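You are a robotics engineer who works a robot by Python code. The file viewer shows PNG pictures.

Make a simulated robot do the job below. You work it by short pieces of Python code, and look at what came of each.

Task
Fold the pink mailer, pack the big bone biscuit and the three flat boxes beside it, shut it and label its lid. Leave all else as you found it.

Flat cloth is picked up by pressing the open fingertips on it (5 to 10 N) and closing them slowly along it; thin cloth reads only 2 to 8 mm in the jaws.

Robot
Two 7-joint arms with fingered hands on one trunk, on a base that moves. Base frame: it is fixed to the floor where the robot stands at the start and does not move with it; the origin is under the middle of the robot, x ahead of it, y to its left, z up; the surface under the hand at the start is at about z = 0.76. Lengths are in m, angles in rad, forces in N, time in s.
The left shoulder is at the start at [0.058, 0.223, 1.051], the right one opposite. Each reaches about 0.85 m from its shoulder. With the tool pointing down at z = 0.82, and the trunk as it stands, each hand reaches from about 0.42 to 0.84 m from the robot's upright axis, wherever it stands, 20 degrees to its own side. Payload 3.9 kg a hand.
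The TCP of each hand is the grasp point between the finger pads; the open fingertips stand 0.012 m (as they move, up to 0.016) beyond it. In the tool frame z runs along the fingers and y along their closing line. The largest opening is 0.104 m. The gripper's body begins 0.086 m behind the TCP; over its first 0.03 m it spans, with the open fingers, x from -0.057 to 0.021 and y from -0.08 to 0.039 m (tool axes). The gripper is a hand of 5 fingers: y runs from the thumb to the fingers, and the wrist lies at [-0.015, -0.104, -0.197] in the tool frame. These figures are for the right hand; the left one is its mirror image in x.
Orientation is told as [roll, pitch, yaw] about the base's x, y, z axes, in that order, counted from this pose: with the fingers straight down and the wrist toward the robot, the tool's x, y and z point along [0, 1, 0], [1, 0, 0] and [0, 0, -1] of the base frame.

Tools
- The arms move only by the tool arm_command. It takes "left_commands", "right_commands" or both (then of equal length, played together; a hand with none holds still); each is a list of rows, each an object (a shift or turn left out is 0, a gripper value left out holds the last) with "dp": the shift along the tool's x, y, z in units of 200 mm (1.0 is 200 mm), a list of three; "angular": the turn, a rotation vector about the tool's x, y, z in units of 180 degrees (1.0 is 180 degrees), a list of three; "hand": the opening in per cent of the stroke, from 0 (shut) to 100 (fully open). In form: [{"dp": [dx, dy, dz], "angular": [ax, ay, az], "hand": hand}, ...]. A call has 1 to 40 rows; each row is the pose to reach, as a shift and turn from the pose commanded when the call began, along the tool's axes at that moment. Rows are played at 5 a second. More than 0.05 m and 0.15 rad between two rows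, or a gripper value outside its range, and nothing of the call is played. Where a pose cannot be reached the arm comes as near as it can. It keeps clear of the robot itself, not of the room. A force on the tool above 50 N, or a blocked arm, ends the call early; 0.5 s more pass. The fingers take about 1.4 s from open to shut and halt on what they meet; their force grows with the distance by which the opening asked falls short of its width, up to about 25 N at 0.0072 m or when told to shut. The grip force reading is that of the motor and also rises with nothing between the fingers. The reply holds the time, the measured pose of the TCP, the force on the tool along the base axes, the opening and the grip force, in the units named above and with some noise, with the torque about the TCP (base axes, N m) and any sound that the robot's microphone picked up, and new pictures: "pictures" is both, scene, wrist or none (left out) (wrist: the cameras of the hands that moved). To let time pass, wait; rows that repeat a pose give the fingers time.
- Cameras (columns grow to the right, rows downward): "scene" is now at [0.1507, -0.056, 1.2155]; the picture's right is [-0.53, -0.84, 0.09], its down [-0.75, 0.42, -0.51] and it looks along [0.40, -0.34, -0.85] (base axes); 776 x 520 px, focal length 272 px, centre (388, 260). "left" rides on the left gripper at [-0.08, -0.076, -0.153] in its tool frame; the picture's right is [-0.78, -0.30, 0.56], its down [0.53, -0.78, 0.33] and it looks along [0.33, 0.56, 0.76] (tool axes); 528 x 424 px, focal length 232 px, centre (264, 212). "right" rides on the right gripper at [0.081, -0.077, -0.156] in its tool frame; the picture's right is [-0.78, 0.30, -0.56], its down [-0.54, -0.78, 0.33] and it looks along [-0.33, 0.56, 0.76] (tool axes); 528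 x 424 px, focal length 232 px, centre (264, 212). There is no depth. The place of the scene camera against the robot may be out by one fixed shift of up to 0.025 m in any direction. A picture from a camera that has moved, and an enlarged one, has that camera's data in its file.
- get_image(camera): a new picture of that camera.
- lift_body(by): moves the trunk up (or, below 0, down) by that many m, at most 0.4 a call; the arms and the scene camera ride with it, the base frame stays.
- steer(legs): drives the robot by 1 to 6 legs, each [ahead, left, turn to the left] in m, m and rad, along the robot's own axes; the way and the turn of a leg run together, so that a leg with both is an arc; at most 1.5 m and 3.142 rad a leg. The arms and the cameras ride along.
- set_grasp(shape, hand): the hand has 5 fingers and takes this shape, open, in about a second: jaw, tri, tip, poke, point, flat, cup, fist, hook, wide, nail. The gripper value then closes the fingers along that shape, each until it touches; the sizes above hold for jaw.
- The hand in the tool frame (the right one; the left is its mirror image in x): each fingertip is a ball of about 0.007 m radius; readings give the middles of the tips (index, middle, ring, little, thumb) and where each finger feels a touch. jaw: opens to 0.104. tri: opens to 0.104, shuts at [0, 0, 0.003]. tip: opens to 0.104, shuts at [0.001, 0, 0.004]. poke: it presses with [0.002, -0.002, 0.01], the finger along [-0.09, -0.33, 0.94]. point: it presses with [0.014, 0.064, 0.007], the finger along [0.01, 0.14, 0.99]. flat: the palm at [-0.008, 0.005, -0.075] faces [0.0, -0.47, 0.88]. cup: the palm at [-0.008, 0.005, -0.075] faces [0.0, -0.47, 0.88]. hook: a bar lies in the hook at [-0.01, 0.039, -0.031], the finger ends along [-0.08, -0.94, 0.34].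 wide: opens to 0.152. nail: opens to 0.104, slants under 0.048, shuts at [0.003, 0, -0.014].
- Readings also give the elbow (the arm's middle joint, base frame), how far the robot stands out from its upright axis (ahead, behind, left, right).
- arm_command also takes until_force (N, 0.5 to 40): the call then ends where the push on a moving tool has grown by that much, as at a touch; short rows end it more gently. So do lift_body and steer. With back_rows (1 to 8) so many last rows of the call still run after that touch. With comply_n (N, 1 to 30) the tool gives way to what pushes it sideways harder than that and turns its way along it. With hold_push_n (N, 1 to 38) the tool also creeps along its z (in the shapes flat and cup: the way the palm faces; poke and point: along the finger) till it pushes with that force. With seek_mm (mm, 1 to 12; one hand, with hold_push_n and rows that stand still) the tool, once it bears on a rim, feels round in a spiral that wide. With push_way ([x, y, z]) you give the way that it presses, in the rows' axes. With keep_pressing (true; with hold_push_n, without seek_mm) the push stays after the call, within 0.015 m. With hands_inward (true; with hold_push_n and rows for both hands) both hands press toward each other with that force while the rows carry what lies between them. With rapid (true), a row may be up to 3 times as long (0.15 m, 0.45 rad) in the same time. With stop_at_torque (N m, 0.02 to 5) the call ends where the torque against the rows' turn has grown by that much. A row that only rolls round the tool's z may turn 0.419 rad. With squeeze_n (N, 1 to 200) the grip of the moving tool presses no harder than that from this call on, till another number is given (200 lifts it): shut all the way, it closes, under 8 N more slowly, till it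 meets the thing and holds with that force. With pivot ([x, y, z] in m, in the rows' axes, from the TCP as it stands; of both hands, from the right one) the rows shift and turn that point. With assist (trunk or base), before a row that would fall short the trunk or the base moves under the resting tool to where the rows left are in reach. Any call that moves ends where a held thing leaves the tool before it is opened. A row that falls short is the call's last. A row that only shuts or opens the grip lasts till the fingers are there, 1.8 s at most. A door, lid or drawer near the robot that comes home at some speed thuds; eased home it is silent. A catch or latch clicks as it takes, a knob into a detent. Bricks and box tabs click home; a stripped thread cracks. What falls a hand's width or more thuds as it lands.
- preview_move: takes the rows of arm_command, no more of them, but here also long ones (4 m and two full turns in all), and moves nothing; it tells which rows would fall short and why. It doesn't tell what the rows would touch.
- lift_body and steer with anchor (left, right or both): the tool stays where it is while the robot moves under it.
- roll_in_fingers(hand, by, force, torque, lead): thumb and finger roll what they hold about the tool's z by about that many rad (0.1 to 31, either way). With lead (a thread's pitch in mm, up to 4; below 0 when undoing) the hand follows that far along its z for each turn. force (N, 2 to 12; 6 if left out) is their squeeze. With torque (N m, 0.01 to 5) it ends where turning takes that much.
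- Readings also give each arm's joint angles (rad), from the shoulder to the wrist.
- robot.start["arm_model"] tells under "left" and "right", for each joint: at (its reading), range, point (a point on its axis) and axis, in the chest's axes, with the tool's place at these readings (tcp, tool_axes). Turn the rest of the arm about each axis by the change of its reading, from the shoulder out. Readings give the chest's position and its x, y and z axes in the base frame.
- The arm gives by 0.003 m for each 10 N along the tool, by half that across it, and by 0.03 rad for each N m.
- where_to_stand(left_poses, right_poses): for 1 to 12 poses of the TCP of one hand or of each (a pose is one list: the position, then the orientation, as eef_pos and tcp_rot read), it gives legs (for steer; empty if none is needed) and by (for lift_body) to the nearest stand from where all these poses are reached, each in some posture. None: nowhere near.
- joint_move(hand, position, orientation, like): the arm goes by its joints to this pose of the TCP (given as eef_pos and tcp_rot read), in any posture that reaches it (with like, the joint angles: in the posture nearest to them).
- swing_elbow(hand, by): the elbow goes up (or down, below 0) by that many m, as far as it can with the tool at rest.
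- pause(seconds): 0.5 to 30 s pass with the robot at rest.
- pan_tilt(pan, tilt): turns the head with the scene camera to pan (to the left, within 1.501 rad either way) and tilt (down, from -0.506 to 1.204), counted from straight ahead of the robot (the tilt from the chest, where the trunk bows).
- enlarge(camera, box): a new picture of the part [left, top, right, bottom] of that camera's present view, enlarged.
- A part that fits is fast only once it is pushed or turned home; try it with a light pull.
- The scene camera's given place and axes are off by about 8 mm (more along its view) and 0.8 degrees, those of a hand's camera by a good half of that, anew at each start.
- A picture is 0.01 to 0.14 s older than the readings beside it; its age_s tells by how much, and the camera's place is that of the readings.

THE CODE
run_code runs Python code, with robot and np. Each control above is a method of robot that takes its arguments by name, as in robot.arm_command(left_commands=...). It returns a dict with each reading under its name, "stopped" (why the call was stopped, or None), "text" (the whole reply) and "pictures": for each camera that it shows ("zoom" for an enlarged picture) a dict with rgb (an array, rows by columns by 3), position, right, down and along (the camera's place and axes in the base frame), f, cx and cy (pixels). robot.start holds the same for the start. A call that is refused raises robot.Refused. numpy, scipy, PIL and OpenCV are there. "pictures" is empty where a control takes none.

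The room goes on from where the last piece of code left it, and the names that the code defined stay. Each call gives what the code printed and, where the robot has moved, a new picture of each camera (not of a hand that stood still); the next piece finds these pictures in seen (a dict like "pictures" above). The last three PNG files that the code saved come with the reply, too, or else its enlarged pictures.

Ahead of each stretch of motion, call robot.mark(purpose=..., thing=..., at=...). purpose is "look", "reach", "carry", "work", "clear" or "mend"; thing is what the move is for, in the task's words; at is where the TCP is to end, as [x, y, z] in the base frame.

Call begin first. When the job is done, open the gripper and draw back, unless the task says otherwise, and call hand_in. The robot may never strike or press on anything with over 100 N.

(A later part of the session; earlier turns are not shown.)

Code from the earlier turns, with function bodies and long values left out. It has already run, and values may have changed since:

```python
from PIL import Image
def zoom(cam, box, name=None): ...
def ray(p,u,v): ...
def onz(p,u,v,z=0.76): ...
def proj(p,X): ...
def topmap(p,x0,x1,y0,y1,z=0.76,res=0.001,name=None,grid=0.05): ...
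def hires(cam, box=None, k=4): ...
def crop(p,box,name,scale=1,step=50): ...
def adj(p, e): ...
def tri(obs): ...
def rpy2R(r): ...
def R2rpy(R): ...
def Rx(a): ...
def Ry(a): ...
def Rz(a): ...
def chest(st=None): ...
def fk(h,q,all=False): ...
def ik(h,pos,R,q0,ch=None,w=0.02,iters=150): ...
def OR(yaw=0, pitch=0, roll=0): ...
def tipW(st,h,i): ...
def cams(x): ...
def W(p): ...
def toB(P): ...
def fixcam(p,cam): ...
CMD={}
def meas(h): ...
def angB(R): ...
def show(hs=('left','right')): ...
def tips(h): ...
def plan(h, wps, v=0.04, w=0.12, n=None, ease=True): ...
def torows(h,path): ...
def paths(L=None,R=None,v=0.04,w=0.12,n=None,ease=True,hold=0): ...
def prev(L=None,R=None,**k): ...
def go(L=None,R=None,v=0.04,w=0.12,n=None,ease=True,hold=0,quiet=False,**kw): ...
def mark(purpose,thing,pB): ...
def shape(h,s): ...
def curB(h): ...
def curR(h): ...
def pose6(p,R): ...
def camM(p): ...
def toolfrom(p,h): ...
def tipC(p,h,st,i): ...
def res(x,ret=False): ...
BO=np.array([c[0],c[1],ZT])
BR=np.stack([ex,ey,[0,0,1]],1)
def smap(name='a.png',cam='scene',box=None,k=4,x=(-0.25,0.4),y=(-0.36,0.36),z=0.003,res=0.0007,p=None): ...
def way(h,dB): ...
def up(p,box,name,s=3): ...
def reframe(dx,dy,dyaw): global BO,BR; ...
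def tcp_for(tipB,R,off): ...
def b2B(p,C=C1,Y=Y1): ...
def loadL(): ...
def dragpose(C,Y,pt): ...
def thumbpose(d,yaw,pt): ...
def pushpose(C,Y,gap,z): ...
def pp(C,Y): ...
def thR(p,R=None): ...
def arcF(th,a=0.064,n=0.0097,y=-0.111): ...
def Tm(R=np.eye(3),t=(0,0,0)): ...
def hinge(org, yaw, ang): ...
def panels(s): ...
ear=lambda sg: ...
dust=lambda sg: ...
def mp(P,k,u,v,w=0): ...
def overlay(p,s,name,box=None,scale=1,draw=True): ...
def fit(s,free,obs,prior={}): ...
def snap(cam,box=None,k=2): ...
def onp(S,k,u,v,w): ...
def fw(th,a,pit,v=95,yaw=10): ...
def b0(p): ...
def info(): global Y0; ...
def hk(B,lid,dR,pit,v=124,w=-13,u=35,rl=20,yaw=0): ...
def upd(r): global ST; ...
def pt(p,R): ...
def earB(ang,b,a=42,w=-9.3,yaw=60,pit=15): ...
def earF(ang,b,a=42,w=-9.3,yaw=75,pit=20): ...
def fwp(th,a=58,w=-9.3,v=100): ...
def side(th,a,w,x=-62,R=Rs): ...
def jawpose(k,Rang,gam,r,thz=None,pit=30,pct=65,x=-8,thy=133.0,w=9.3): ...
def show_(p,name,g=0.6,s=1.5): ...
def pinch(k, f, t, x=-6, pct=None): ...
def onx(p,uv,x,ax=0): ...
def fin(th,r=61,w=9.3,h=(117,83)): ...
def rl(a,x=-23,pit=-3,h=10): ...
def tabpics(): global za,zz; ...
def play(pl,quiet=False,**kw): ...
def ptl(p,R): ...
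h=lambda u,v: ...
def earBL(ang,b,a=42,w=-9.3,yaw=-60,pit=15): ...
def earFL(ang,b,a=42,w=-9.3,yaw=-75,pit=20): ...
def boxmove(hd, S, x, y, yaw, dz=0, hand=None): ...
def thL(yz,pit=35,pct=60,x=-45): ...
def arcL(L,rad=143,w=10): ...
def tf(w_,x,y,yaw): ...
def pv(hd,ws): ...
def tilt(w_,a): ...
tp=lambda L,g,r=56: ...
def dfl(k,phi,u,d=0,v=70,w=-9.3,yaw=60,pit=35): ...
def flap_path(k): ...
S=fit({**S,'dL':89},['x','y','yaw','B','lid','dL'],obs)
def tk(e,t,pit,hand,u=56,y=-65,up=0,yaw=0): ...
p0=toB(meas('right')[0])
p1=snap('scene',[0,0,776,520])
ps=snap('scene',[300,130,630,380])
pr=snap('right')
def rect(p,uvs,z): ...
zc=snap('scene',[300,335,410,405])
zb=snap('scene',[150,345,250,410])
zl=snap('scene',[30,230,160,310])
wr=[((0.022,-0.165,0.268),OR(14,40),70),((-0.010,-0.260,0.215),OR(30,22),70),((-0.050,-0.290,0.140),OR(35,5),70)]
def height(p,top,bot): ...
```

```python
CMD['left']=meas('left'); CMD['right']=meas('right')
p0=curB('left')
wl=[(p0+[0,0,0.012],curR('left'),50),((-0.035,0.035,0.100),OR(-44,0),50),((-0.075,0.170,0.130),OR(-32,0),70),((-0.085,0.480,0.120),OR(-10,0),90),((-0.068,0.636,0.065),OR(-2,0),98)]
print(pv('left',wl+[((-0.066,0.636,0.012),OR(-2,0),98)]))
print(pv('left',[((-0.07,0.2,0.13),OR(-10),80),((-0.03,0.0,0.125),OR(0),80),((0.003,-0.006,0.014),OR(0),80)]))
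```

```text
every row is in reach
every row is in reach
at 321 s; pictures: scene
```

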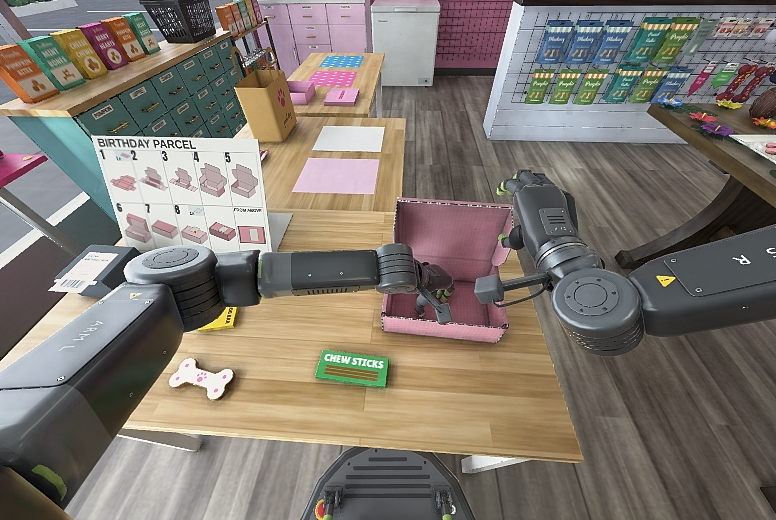

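```python
print(wl); print(wr); print(S); print(BO)
info()
```

```text
[(array([-0.0083,  0.0178,  0.0264]), array([[ 0.7082,  0.706 , -0.0056],
       [ 0.706 , -0.7082,  0.0057],
       [ 0.    , -0.008 , -1.    ]]), 50), ((-0.035, 0.035, 0.1), array([[ 0.6947,  0.7193,  0.    ],
       [ 0.7193, -0.6947,  0.    ],
       [ 0.    ,  0.    , -1.    ]]), 50), ((-0.075, 0.17, 0.13), array([[ 0.5299,  0.848 ,  0.    ],
       [ 0.848 , -0.5299,  0.    ],
       [ 0.    ,  0.    , -1.    ]]), 70), ((-0.085, 0.48, 0.12), array([[ 0.1736,  0.9848,  0.    ],
       [ 0.9848, -0.1736,  0.    ],
       [ 0.    ,  0.    , -1.    ]]), 90), ((-0.068, 0.636, 0.065), array([[ 0.0349,  0.9994,  0.    ],
       [ 0.9994, -0.0349,  0.    ],
       [ 0.    ,  0.    , -1.    ]]), 98)]
[((0.022, -0.165, 0.268), array([[-0.2419,  0.7433,  0.6237],
       [ 0.9703,  0.1853,  0.1555],
       [ 0.    ,  0.6428, -0.766 ]]), 70), ((-0.01, -0.26, 0.215), array([[-0.5   ,  0.803 ,  0.3244],
       [ 0.866 ,  0.4636,  0.1873],
       [ 0.    ,  0.3746, -0.9272]]), 70), ((-0.05, -0.29, 0.14), array([[-0.5736,  0.816 ,  0.0714],
       [ 0.8192,  0.5714,  0.05  ],
       [ 0.    ,  0.0872, -0.9962]]), 70)]
{'x': -1, 'y': -1.5, 'z': 2.3, 'yaw': 0, 'pitch': 0, 'roll': 0, 'F': np.float64(86.88585000584614), 'B': 88.5, 'eFR': 89, 'eFL': 89, 'eBR': 89, 'eBL': 89, 'R': 89, 'L': 90, 'sR': 88, 'sL': 88, 'iR': 92, 'iL': 92, 'lid': -7, 'dR': 94, 'dL': np.float64(90.15750638802615), 'tuck': 67}
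[ 0.32   -0.5541  0.76  ]
robot [-0.4694  0.0741  0.    ] Y0 7.863360542355267 C in B0 [-0.0614 -0.1232  0.    ]
table edge [[-269.0, -238.0], [-108.0, -230.0], [92.0, -220.0], [343.0, -207.0]] chew [-0.1416  0.1068  0.    ] [-0.1387  0.2466  0.    ]
at 321 s; pictures: none, as the robot has not moved
```

```python
p=snap('scene',None,2); Image.fromarray(p['rgb']).save('a.png'); print(p['rgb'].shape)
smap('b.png',x=(-0.35,0.35),y=(-0.3,1.1),z=0.005,res=0.001);
show()
```

```text
(1040, 1552, 3)
t 320.9 stopped: None
left B [-8.3 17.8 14.4] ypr [-45.1  -0.5   0. ] err [0. 0. 0.] F [ 0.8  0.3 15. ] gap 0.0522 ff 0.1 q [ 1.25  0.21 -1.65  1.57  0.82 -0.88  0.65] elb [-0.18  0.38  0.27]
right B [ 24.2 -74.5 266.9] ypr [ 7.7 48.4 -0.7] err [0. 0. 0.] F [ 0.3  0.8 -0.4] gap 0.0649 ff 0.0 q [-0.9   2.3   0.54  2.5  -0.17 -1.48  2.2 ] elb [-0.19 -0.36  0.5 ]
  > left_still pressing with: 15
  > left_touch: [[-0.0099, 0.0354, 0.012], [0.008, 0.0326, 0.0125], -, -, -]
  > right hand out of reach, approached as far as the arm can: row 5 (row 5: joint 4 at its end (1 is at the shoulder); short by 0.008 m and 0.035 rad)
  > right joints allow a turn about the tool's z of: [1.047, -5.76]
at 321 s; pictures: a.png, b.png
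```

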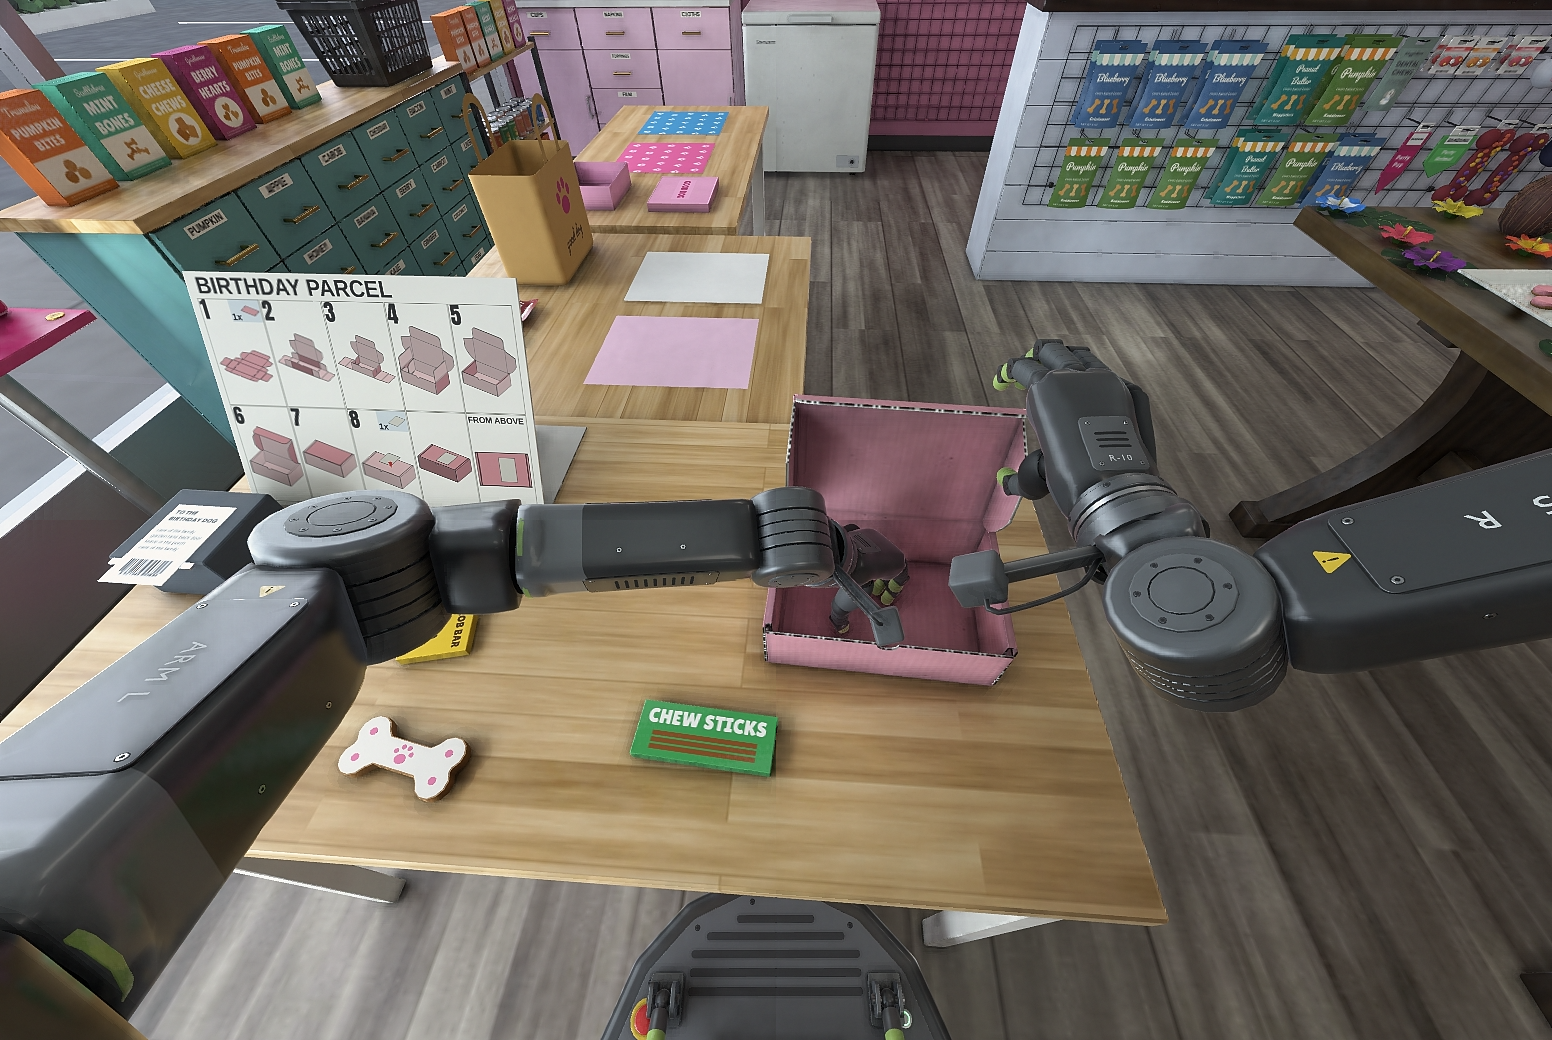

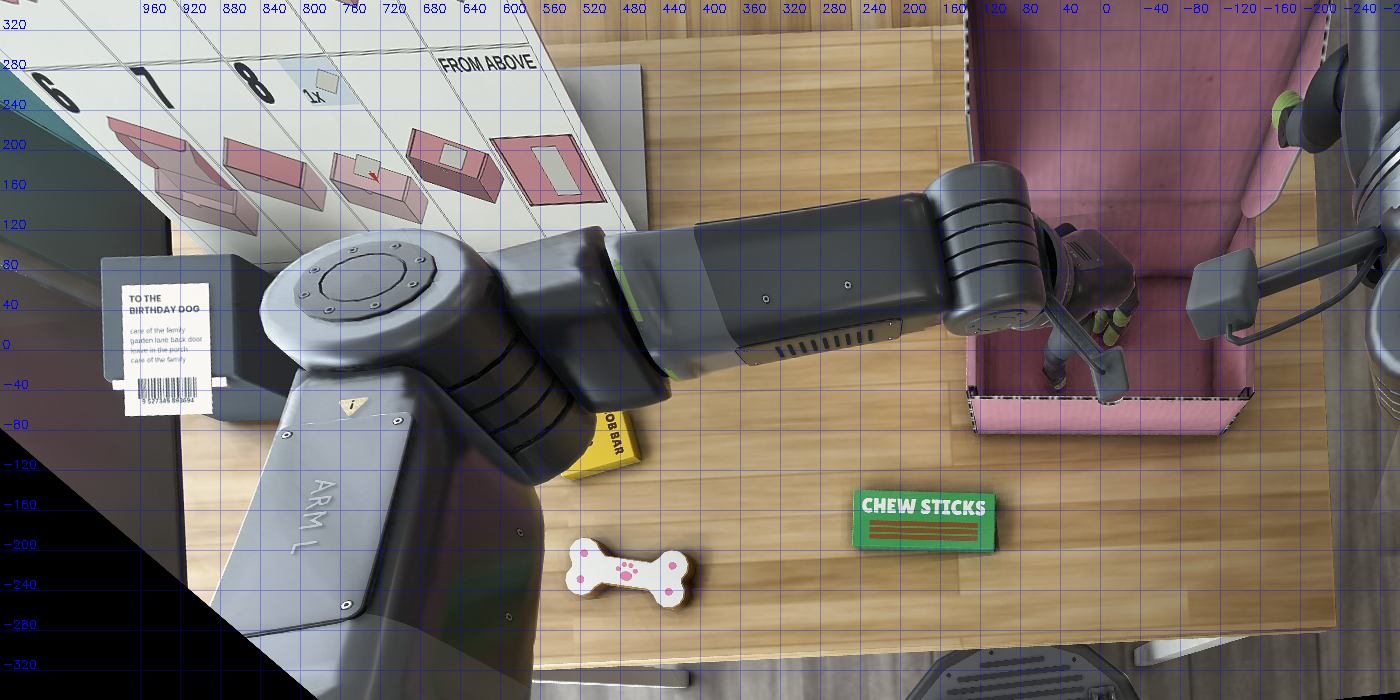

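```python
mark('reach','blue flat box (party bandana)',(-0.068,0.636,0.065))
r=go(L=wl,R=wr)
p=snap('scene',None,2); Image.fromarray(p['rgb']).save('a.png')
pl_=snap('left',None,2); Image.fromarray(pl_['rgb']).save('b.png')
```

```text
t 326.5 stopped: None
left B [-70.9 639.2  67. ] ypr [-1.9 -1.   1.1] err [-2.9  3.2  2. ] F [-0.1 -0.  -0.3] gap 0.0966 ff 0.0 q [ 1.18  1.46 -1.46  1.56  1.56 -0.61 -0.08] elb [-0.46  0.63  0.37]
right B [ -49.5 -290.3  138.3] ypr [35.1  4.8  0.3] err [ 0.5 -0.3 -1.7] F [-0.4 -0.4 -0.4] gap 0.0738 ff 0.1 q [ 0.    2.05 -0.57  2.04 -0.32  0.2   1.96] elb [-0.36 -0.43  0.53]
  > left joints allow a turn about the tool's z of: [1.745, -3.491]
  > right joints allow a turn about the tool's z of: [3.142, -6.283]
at 327 s; pictures: scene, right, left, a.png, b.png
```

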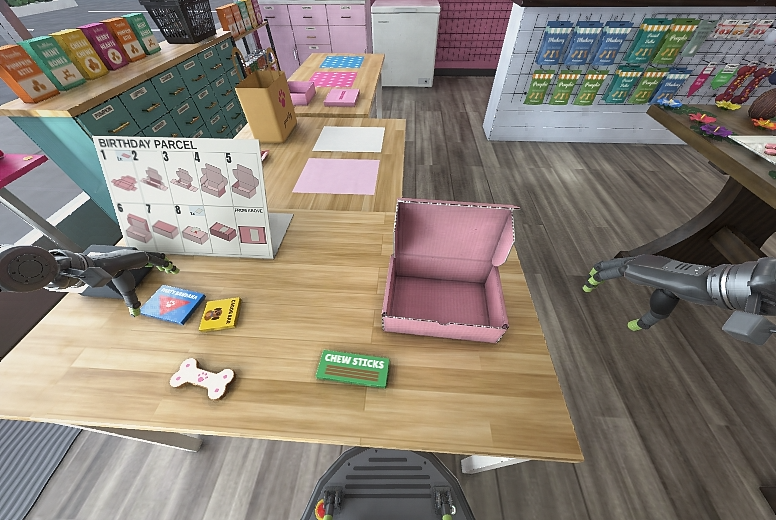

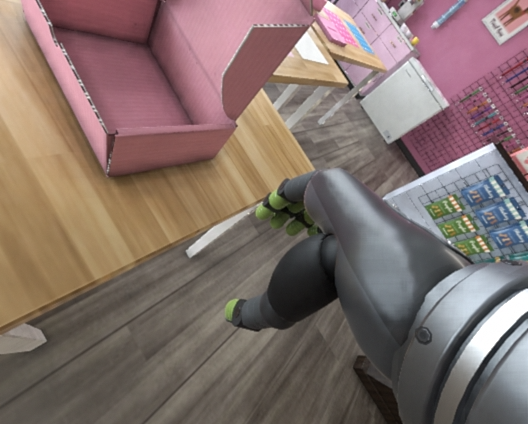

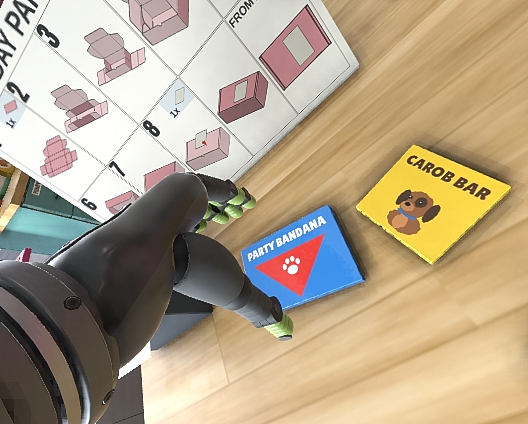

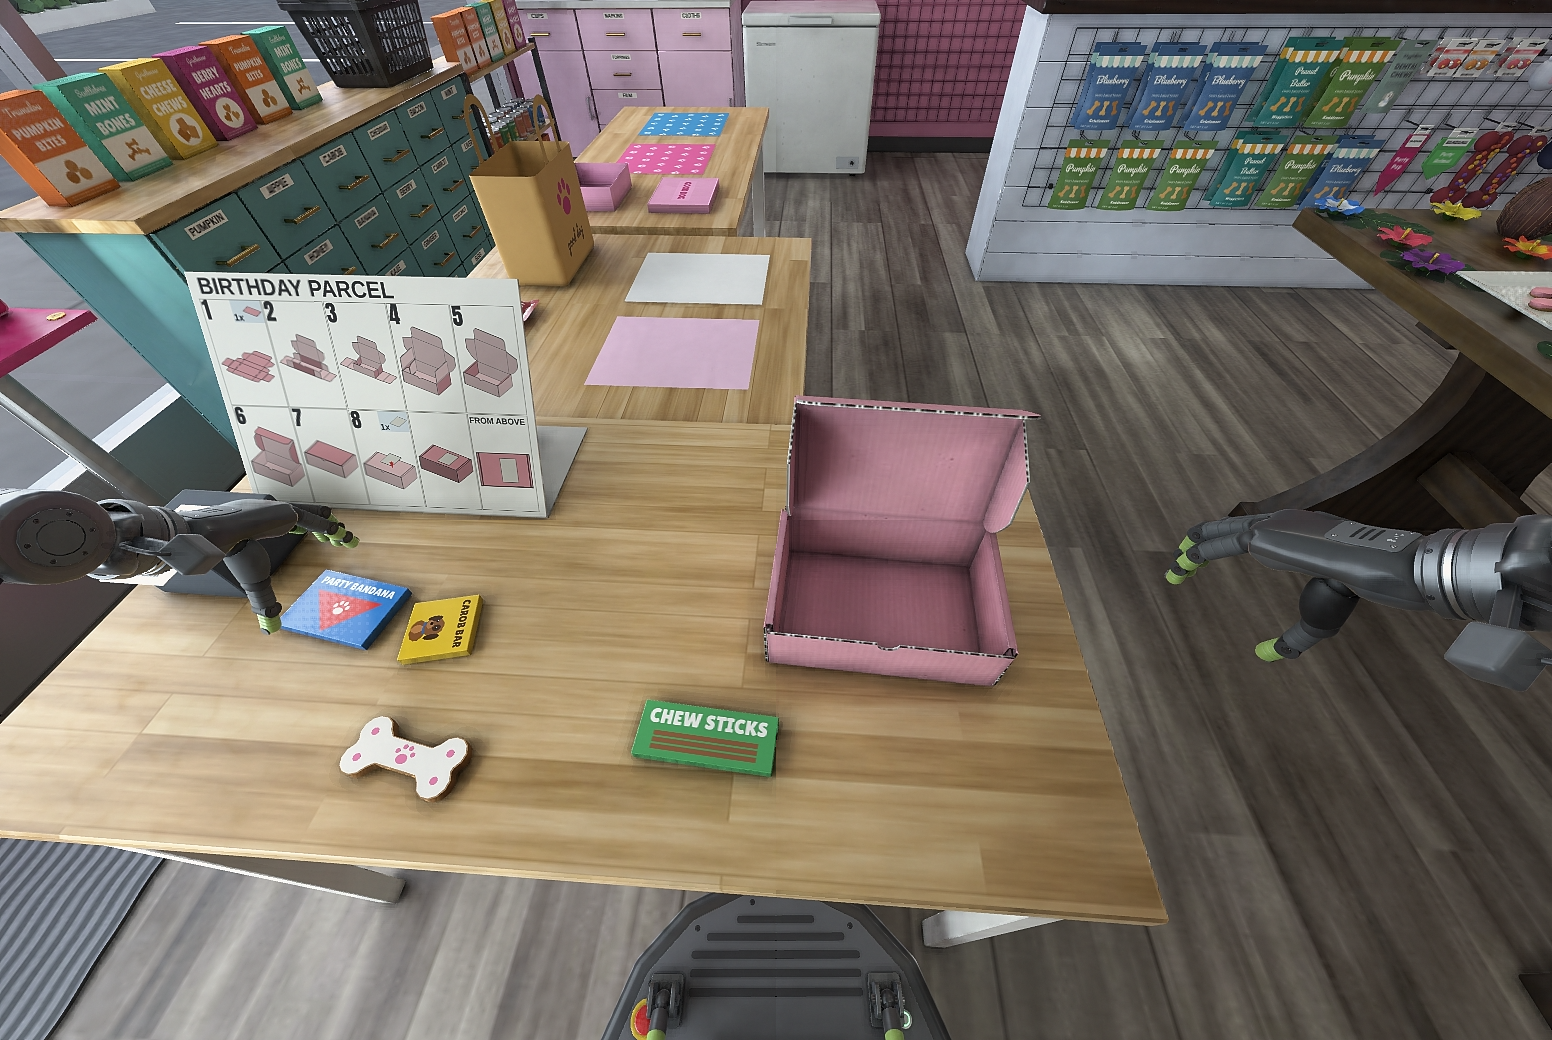

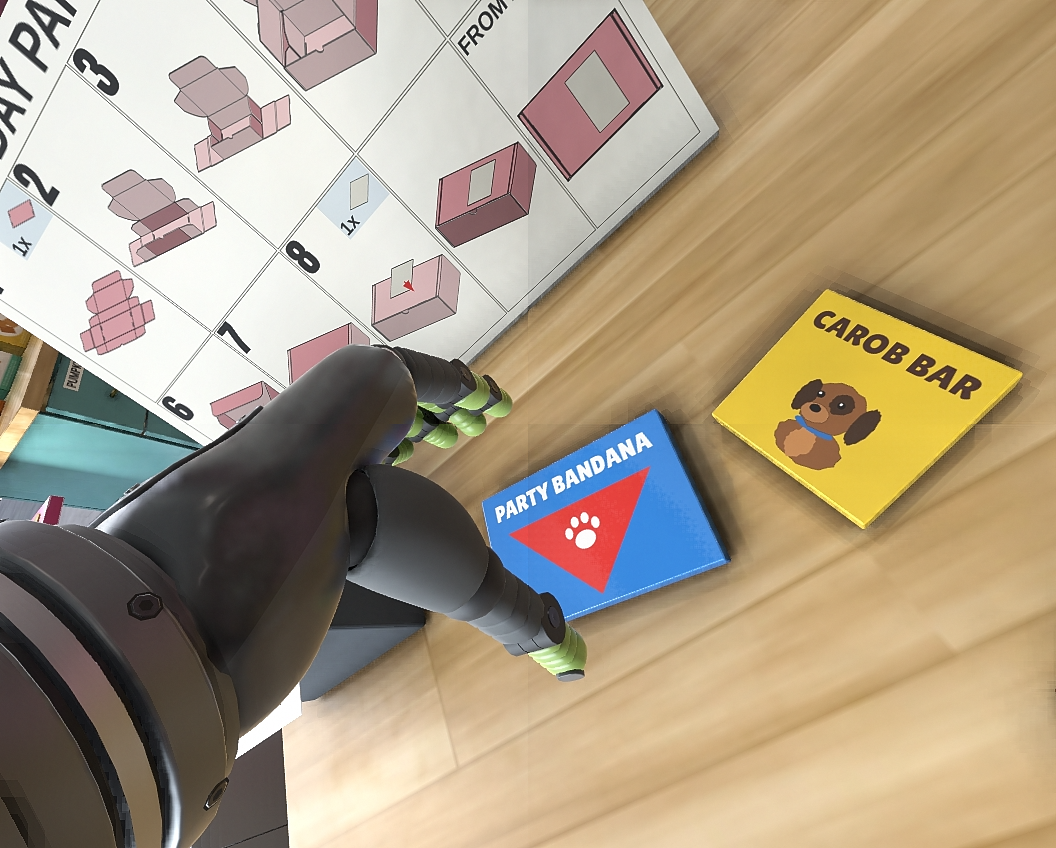

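```python
pa=snap('scene',[130,272,260,345]); Image.fromarray(pa['rgb']).save('a.png'); print(pa['rgb'].shape)
pb=snap('left',[230,190,380,330]); Image.fromarray(pb['rgb']).save('b.png'); print(pb['rgb'].shape)
pc=snap('left',[345,135,520,275]); Image.fromarray(pc['rgb']).save('c.png'); print(pc['rgb'].shape)
pSceneOpen=p
```

```text
(520, 776, 3)
(424, 528, 3)
(424, 528, 3)
at 327 s; pictures: a.png, b.png, c.png
```

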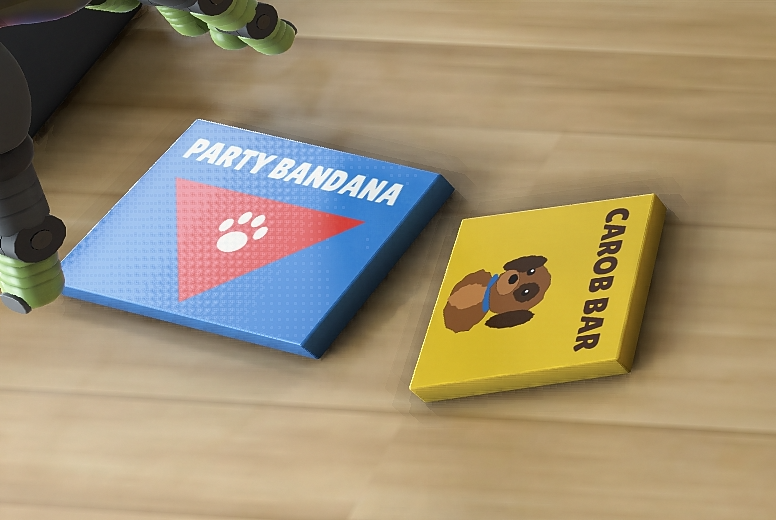

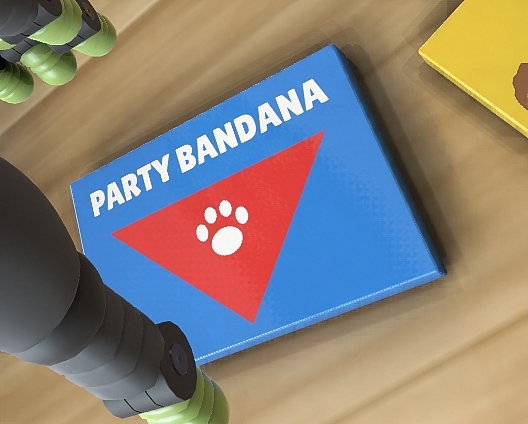

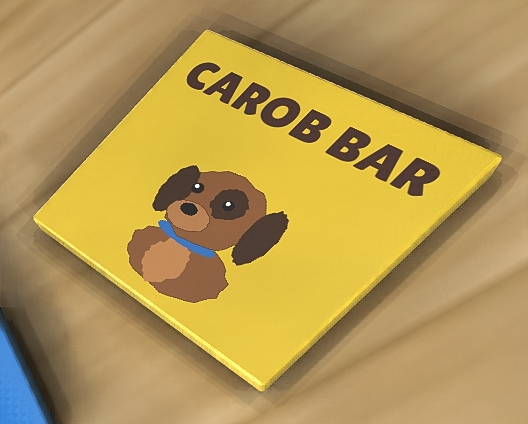

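```python
print('h blue',height(pa,(441,174),(455,189)),height(pa,(301,345),(320,359)),'h carob',height(pa,(654,194),(667,209)),height(pa,(615,359),(630,373)),height(pa,(409,388),(426,402)))
for z in (9,11,13):
    print(z)
    rect(pa,[(198,119),(441,174),(301,345),(50,283)],z)
    rect(pa,[(463,219),(654,194),(615,359),(409,388)],z)
    rect(pc,[(33,218),(206,30),(502,158),(262,388)],z)
    P=[np.round(1000*toB(onz(pb,u,v,0.76+z/1000)),1) for u,v in [(70,185),(333,44),(439,270),(195,360)]]; print(P)
    print(np.degrees(np.arctan2(*(P[2]-P[1])[1::-1])),np.degrees(np.arctan2(*(P[1]-P[0])[1::-1])),np.linalg.norm(P[1]-P[0]),np.linalg.norm(P[2]-P[1]),(P[0]+P[2])/2)
for a_,b_ in [((pa,(198,119)),(pb,(70,185))),((pa,(441,174)),(pb,(333,44))),((pa,(301,345)),(pb,(439,270))),((pa,(463,219)),(pc,(33,218))),((pa,(654,194)),(pc,(206,30))),((pa,(615,359)),(pc,(502,158))),((pa,(409,388)),(pc,(262,388)))]:
    print(np.round(1000*toB(tri([a_,b_])),1))
print(tips('left'))
```

```text
h blue 11.25 12.0 h carob 11.75 12.0 11.75
9
c [-68.2 639.3] a 117.6 -97.2 b 79.9 173.6
c [-81.7 509.2] a 74.0 -74.6 b 74.4 -164.7
c [-82.  503.9] a 75.3 -74.3 b 75.6 -164.7
[array([-20.7, 690.5,   9. ]), array([-36.2, 571. ,   9. ]), array([-115.5,  581.1,    9. ]), array([-104.5,  665.4,    9. ])]
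172.741634521397 -97.39040920928771 120.5010373399333 79.94060294994027 [-68.1 635.8   9. ]
11
c [-69.2 637.3] a 117.2 -97.2 b 79.6 173.6
c [-82.6 507.7] a 73.8 -74.6 b 74.1 -164.7
c [-82.7 504.3] a 74.6 -74.3 b 74.9 -164.7
[array([-22. , 689.2,  11. ]), array([-37.2, 570.8,  11. ]), array([-115.9,  580.8,   11. ]), array([-104.9,  664.3,   11. ])]
172.7585289750528 -97.31552530439626 119.37168843574268 79.33278011011589 [-68.95 635.    11.  ]
13
c [-70.3 635.3] a 116.8 -97.2 b 79.3 173.6
c [-83.6 506.2] a 73.5 -74.6 b 73.9 -164.7
c [-83.3 504.7] a 74.0 -74.3 b 74.2 -164.7
[array([-23.2, 687.9,  13. ]), array([-38.3, 570.5,  13. ]), array([-116.2,  580.5,   13. ]), array([-105.4,  663.2,   13. ])]
172.68496360081494 -97.32915008680713 118.36709846912694 78.53922586835193 [-69.7 634.2  13. ]
[-25.6 685.3  16.9]
[-39.4 570.3  14.9]
[-117.3  580.3   15.5]
[-58.4 550.   14.7]
[-38.7 479.5  14.4]
[-109.8  460.    14.6]
[-129.4  530.7   14.3]
[[ -14.1  630.1   63.1]
 [ -12.4  649.2   62.2]
 [ -10.9  664.6   66.3]
 [ -15.8  680.5   83.9]
 [-129.5  641.7   66.2]]
at 327 s; pictures: none, as the robot has not moved
```

```python
mark('reach','blue flat box (party bandana)',(-0.0695,0.635,0.012))
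r=go(L=[((-0.0678,0.6325,0.030),OR(-7.3,0.6,-0.6),98),((-0.0678,0.6325,0.0108),OR(-7.3,0.6,-0.6),98)],v=0.025,quiet=True)
show(('left',)); print(tips('left'))
```

```text
t 327.7 stopped: None
left B [-72.3 635.7  11.6] ypr [-6.9 -0.5  0.2] err [-4.5  3.2  0.8] F [0.9 0.1 1. ] gap 0.0966 ff 0.1 q [ 1.06  1.39 -1.48  1.44  1.76 -0.48 -0.36] elb [-0.44  0.62  0.35]
  > left_touch: [-, [0.0075, 0.0603, 0.0125], -, -, -]
  > left joints allow a turn about the tool's z of: [1.396, 0.0]
[[ -16.5  621.6    8.3]
 [ -13.8  639.8    6.6]
 [ -10.4  655.7   11. ]
 [ -12.8  672.1   28.3]
 [-130.6  643.2   10.3]]
at 328 s; pictures: scene, left
```

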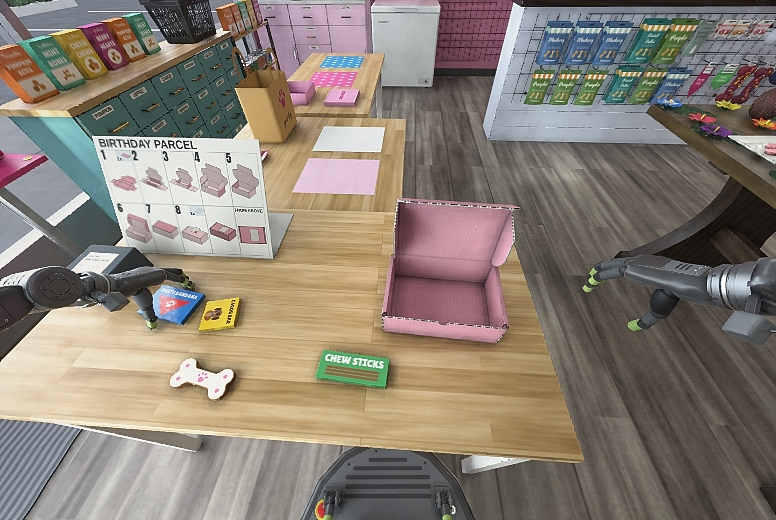

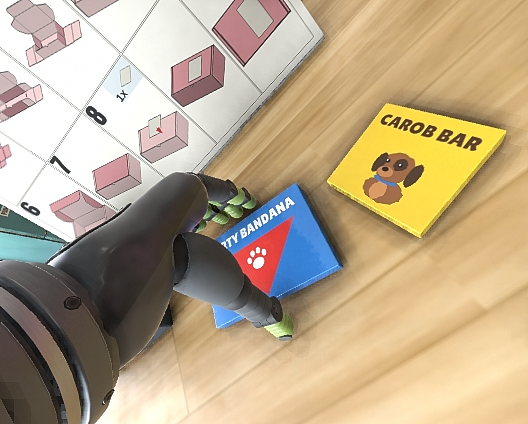

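```python
r=go(L=[((-0.0660,0.6325,0.0112),OR(-7.3,2.2,-0.6),60)],n=3,hold=1,squeeze_n=10,quiet=True)
show(('left',)); print(tips('left'))
pb=snap('left',[200,170,380,345]); Image.fromarray(pb['rgb']).save('b.png')
```

```text
t 329.0 stopped: None
left B [-70.5 635.5  13.8] ypr [-7.3  1.2  0.1] err [-4.5  3.   2.6] F [-0.6 -0.5  0.5] gap 0.0818 ff 10.0 q [ 1.05  1.4  -1.47  1.44  1.82 -0.45 -0.42] elb [-0.44  0.62  0.35]
  > left_touch: [[-0.0065, 0.0393, 0.0037], [0.0103, 0.0382, 0.0039], [0.0278, 0.0371, 0.0022], -, [0.0005, -0.0405, 0.0027]]
  > left joints allow a turn about the tool's z of: [1.396, 0.0]
[[ -27.4  623.7   10.2]
 [ -26.4  640.6   10.4]
 [ -25.   658.1   14.9]
 [ -23.9  671.8   26.9]
 [-117.6  642.2    9.7]]
at 329 s; pictures: scene, left, b.png
```

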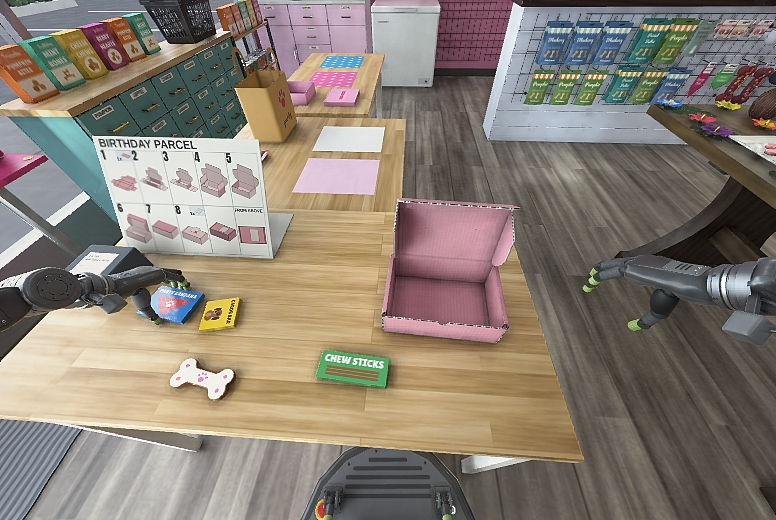

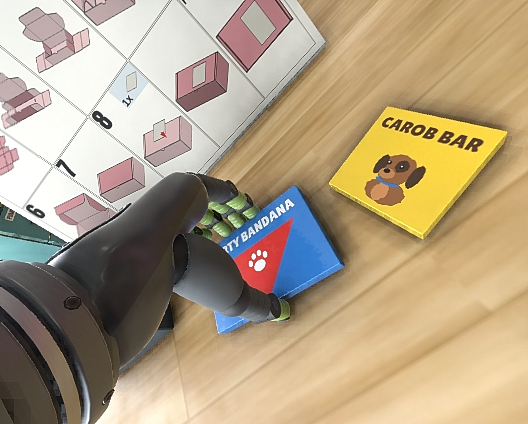

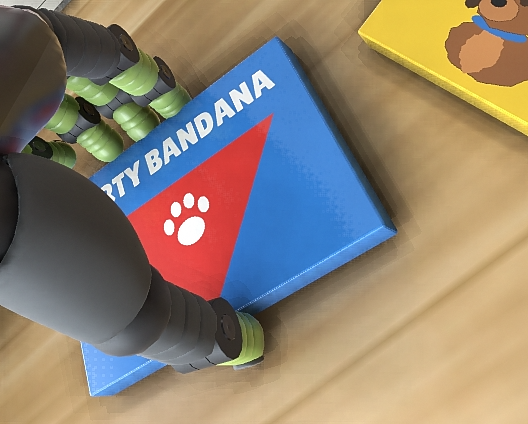

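```python
mark('carry','blue flat box (party bandana)',(0.003,-0.004,0.016))
r=go(L=[((-0.066,0.6325,0.025),OR(-7.3,2.0,-0.6),60),((-0.066,0.615,0.06),OR(-7.3,1.5,-0.5),60)],v=0.02,quiet=True)
show(('left',)); print(tips('left'))
pb=snap('left',[200,170,380,345]); Image.fromarray(pb['rgb']).save('b.png')
```

```text
t 330.6 stopped: None
left B [-69.7 618.4  62.2] ypr [-7.4  0.7  0.1] err [-3.7  3.4  2.2] F [-1.1  0.6 -0.2] gap 0.0816 ff 10.3 q [ 1.12  1.46 -1.42  1.57  1.66 -0.57 -0.22] elb [-0.46  0.63  0.36]
  > left_touch: [[-0.0065, 0.0391, 0.0047], [0.0109, 0.0382, 0.004], [0.0267, 0.0371, 0.0029], -, [0.0006, -0.0408, 0.0017]]
  > left joints allow a turn about the tool's z of: [2.443, 0.0]
[[ -26.7  606.6   58.2]
 [ -25.7  623.5   58.4]
 [ -24.2  640.9   62.9]
 [ -24.8  654.4   74.5]
 [-116.8  625.1   58.5]]
at 331 s; pictures: scene, left, b.png
```

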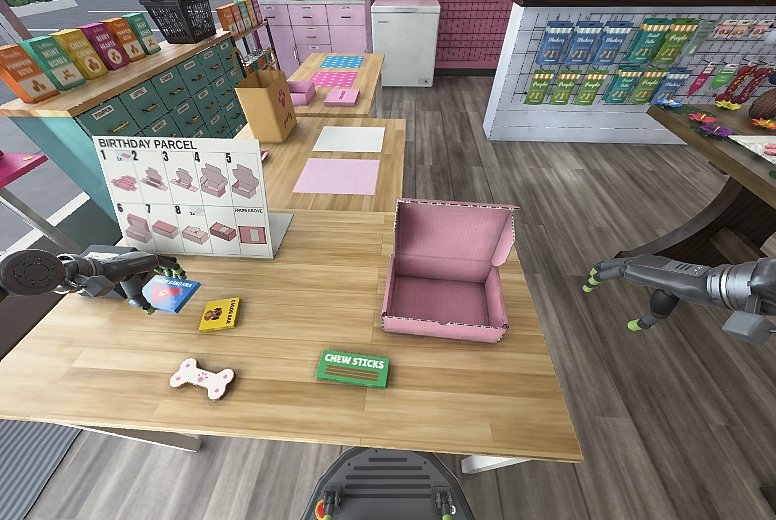

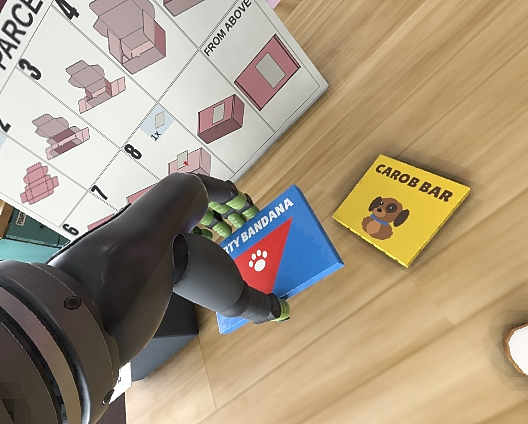

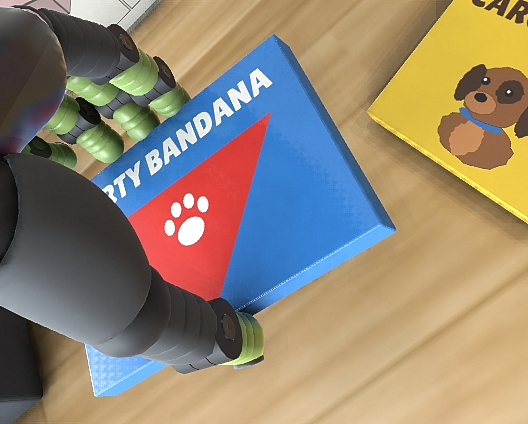

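```python
wc=[((-0.064,0.48,0.108),OR(-6,1.0,0),60),((-0.058,0.17,0.114),OR(-2,1.0),60),((-0.052,0.045,0.112),OR(0,1.0),60),((-0.012,0.005,0.104),OR(0,1.0),60),((0.002,-0.003,0.065),OR(0,1.0),60),((0.003,-0.004,0.028),OR(0,1.0),60)]
t_=pv('left',wc); print(t_)
if 'short' not in t_:
    r=go(L=wc,v=0.035,quiet=True)
show(('left',)); print(tips('left'))
```

```text
every row is in reach
t 336.5 stopped: None
left B [-0.1 -2.2 18.9] ypr [ 0.1 -0.   0.9] err [0. 0. 0.] F [-0.6 -0.5 -1. ] gap 0.0789 ff 9.8 q [ 1.16 -0.02 -1.58  1.48  0.46 -1.44  1.45] elb [-0.18  0.31  0.24]
  > left_touch: [[-0.0061, 0.0376, 0.0034], [0.0097, 0.0381, 0.0035], [0.027, 0.0374, 0.0031], -, [0.0011, -0.0412, 0.0024]]
  > left joints allow a turn about the tool's z of: [2.443, -0.873]
[[ 42.5  -8.4  15.1]
 [ 42.8   7.6  15.3]
 [ 41.9  25.3  19.1]
 [ 40.   39.1  31.4]
 [-47.3  -1.1  14.8]]
at 337 s; pictures: scene, left
```

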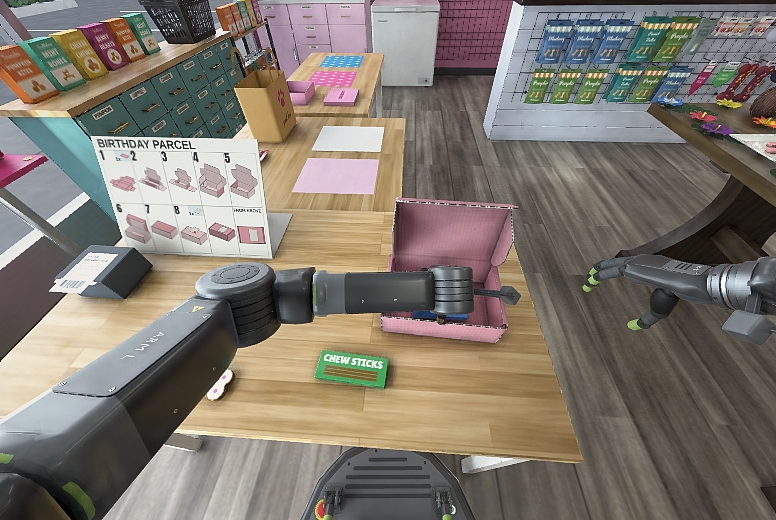

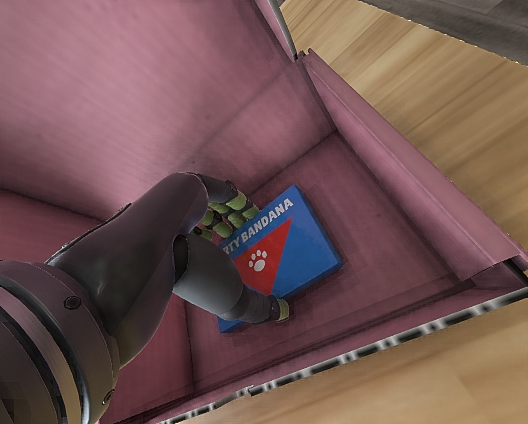

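```python
r=go(L=[((0.001,-0.002,0.013),OR(0,0.5,0.2),60)],n=3,ease=False,until_force=1.5,quiet=True); show(('left',))
pB=toB(meas('left')[0]); 
if pB[2]<0.0185:
    mark('clear','blue flat box (party bandana)',(0.0,-0.002,0.06))
    r=go(L=[(pB+np.array([0,0,0.0005]),OR(0,0.3,0.2),90)],n=2,quiet=True)
    mark('reach','yellow flat box (carob bar)',(-0.083,0.505,0.045))
    r=go(L=[((0.0,-0.002,0.06),OR(0,0.5),90),((-0.014,0.005,0.104),OR(0,0.5),90),((-0.055,0.045,0.114),OR(0,0.5),90),((-0.064,0.17,0.114),OR(3,0.5),90),((-0.08,0.44,0.085),OR(14,1.0),92),((-0.083,0.505,0.042),OR(15.5,1.2),92)],quiet=True)
    show(('left',)); print(tips('left'))
pa=snap('scene',[360,185,540,350]); Image.fromarray(pa['rgb']).save('a.png')
pb=snap('left',[200,170,380,345]); Image.fromarray(pb['rgb']).save('b.png')
```

```text
t 337.8 stopped: stopped in row 3 (left hand): the force on the tool changed by as much as was asked; the commanded pose now lies on the row's line, as far along as the tool got
left B [ 0.7 -2.7 16. ] ypr [-0.1  0.5  0.5] err [0. 0. 0.] F [0.2 0.  0.6] gap 0.0805 ff 10.1 q [ 1.15 -0.02 -1.59  1.48  0.44 -1.43  1.46] elb [-0.18  0.31  0.24]
  > left_touch: [[-0.0063, 0.0389, 0.0043], [0.0102, 0.0379, 0.0044], [0.0282, 0.0367, 0.0023], -, [0.0001, -0.0415, 0.0022]]
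  > left joints allow a turn about the tool's z of: [2.443, -0.873]
  > stopped in row 3 (left hand): the force on the tool changed by as much as was asked; the commanded pose now lies on the row's line, as far along as the tool got
t 343.7 stopped: None
left B [-84.8 505.6  41.8] ypr [15.3  0.9  0. ] err [-1.8  0.6 -0.2] F [-0.7  0.4 -0.1] gap 0.0962 ff 0.0 q [ 1.    1.4  -1.38  2.03  0.63 -0.85  1.16] elb [-0.45  0.62  0.34]
  > left joints allow a turn about the tool's z of: [0.349, -2.094]
[[ -31.5  514.1   38.5]
 [ -35.5  530.5   38.5]
 [ -39.5  547.6   42.4]
 [ -44.2  561.4   60. ]
 [-139.1  490.3   38. ]]
at 344 s; pictures: scene, left, a.png, b.png
```

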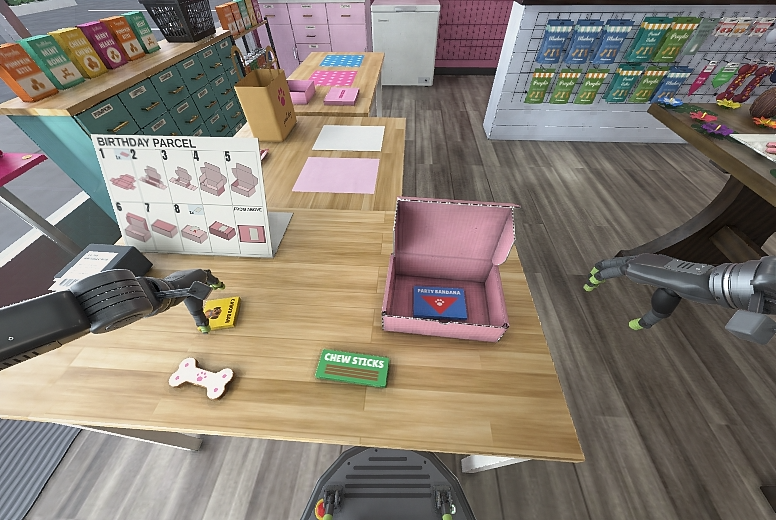

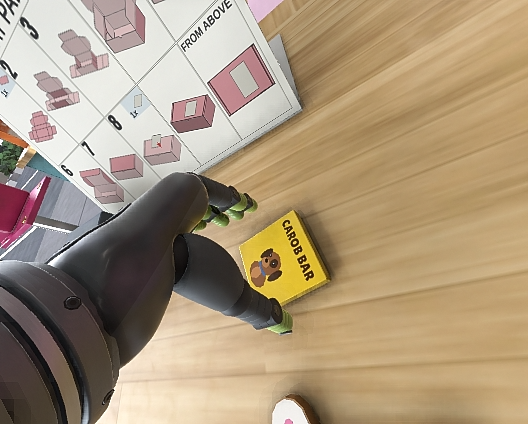

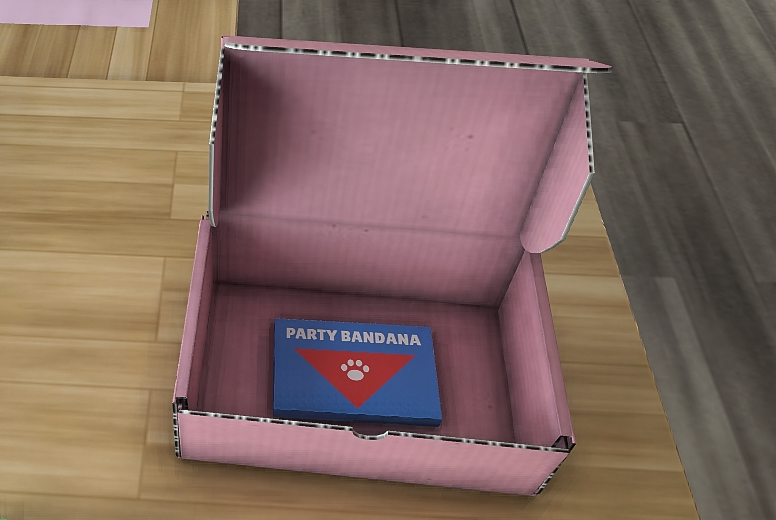

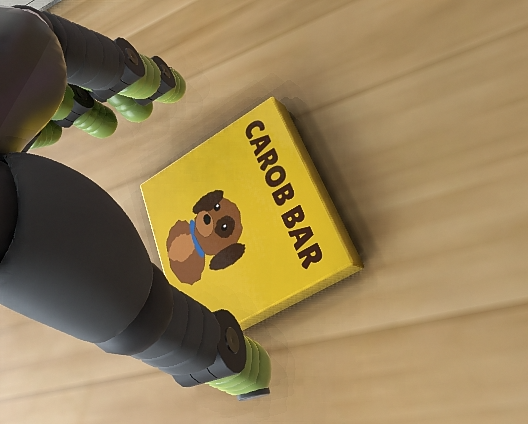

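```python
P=[1000*toB(onz(pb,u,v,0.772)) for u,v in [(140,186),(274,97),(352,264)]]; c=(P[0]+P[2])/2; print(np.round(P,1),c,np.degrees(np.arctan2(*(P[1]-P[2])[1::-1])))
def pick(cx,cy,yaw,op,cl,sq,z=0.0112,lift=(0,0),zl=0.05,thing=''):
    d=np.array([np.cos(np.radians(yaw)),np.sin(np.radians(yaw)),0])
    e=toB(meas('left')[0])-toB(CMD['left'][0])
    g=np.array([cx,cy,z])+0.002*d-e
    mark('reach',thing,g)
    go(L=[(g,OR(yaw,1.2),op)],v=0.015,quiet=True); show(('left',)); print(tips('left'))
    go(L=[(g,OR(yaw,1.2),cl)],n=1,squeeze_n=sq,quiet=True); show(('left',)); print(tips('left'))
    return g
if abs(c[0]+83)<4 and abs(c[1]-505)<5:
    g=pick(-0.083,0.505,15.5,92,55,10,thing='yellow flat box (carob bar)')
pb=snap('left',[200,170,380,345]); Image.fromarray(pb['rgb']).save('b.png')
```

```text
[[ -56.7  551.5   12. ]
 [ -36.8  479.2   12. ]
 [-108.1  460.3   12. ]] [-82.3949 505.902   12.    ] 14.80016087520134
t 344.8 stopped: None
left B [-81.4 507.8  11.7] ypr [15.3  0.9  0. ] err [-2.1  2.9  0.3] F [0.3 0.1 0.8] gap 0.0962 ff 0.1 q [ 0.99  1.35 -1.45  1.96  0.55 -0.8   1.22] elb [-0.43  0.62  0.33]
  > left joints allow a turn about the tool's z of: [0.349, -2.269]
[[ -28.1  516.3    8.4]
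 [ -32.2  532.7    8.4]
 [ -36.1  549.9   12.3]
 [ -40.9  563.6   29.9]
 [-135.8  492.6    7.9]]
t 345.8 stopped: None
left B [-82.8 506.1  12.3] ypr [15.3  0.9  0. ] err [-3.5  1.1  0.9] F [-0.9 -0.   3.1] gap 0.0733 ff 9.6 q [ 0.99  1.35 -1.45  1.96  0.55 -0.8   1.22] elb [-0.43  0.62  0.33]
  > left_mean force: [0.01, 0.02, 0.98]
  > left_touch: [[-0.0069, 0.0377, 0.0046], [0.011, 0.0373, 0.0038], [0.0272, 0.0367, 0.0006], -, [-0.0025, -0.0429, 0.0069]]
  > right_mean force: [0.03, -0.12, 0.03]
  > left joints allow a turn about the tool's z of: [0.349, -2.269]
[[ -38.6  511.8    9.4]
 [ -44.3  527.9    9.2]
 [ -48.6  543.5   12.7]
 [ -55.9  558.    24.9]
 [-124.7  494.6    9.4]]
at 346 s; pictures: scene, left, b.png
```

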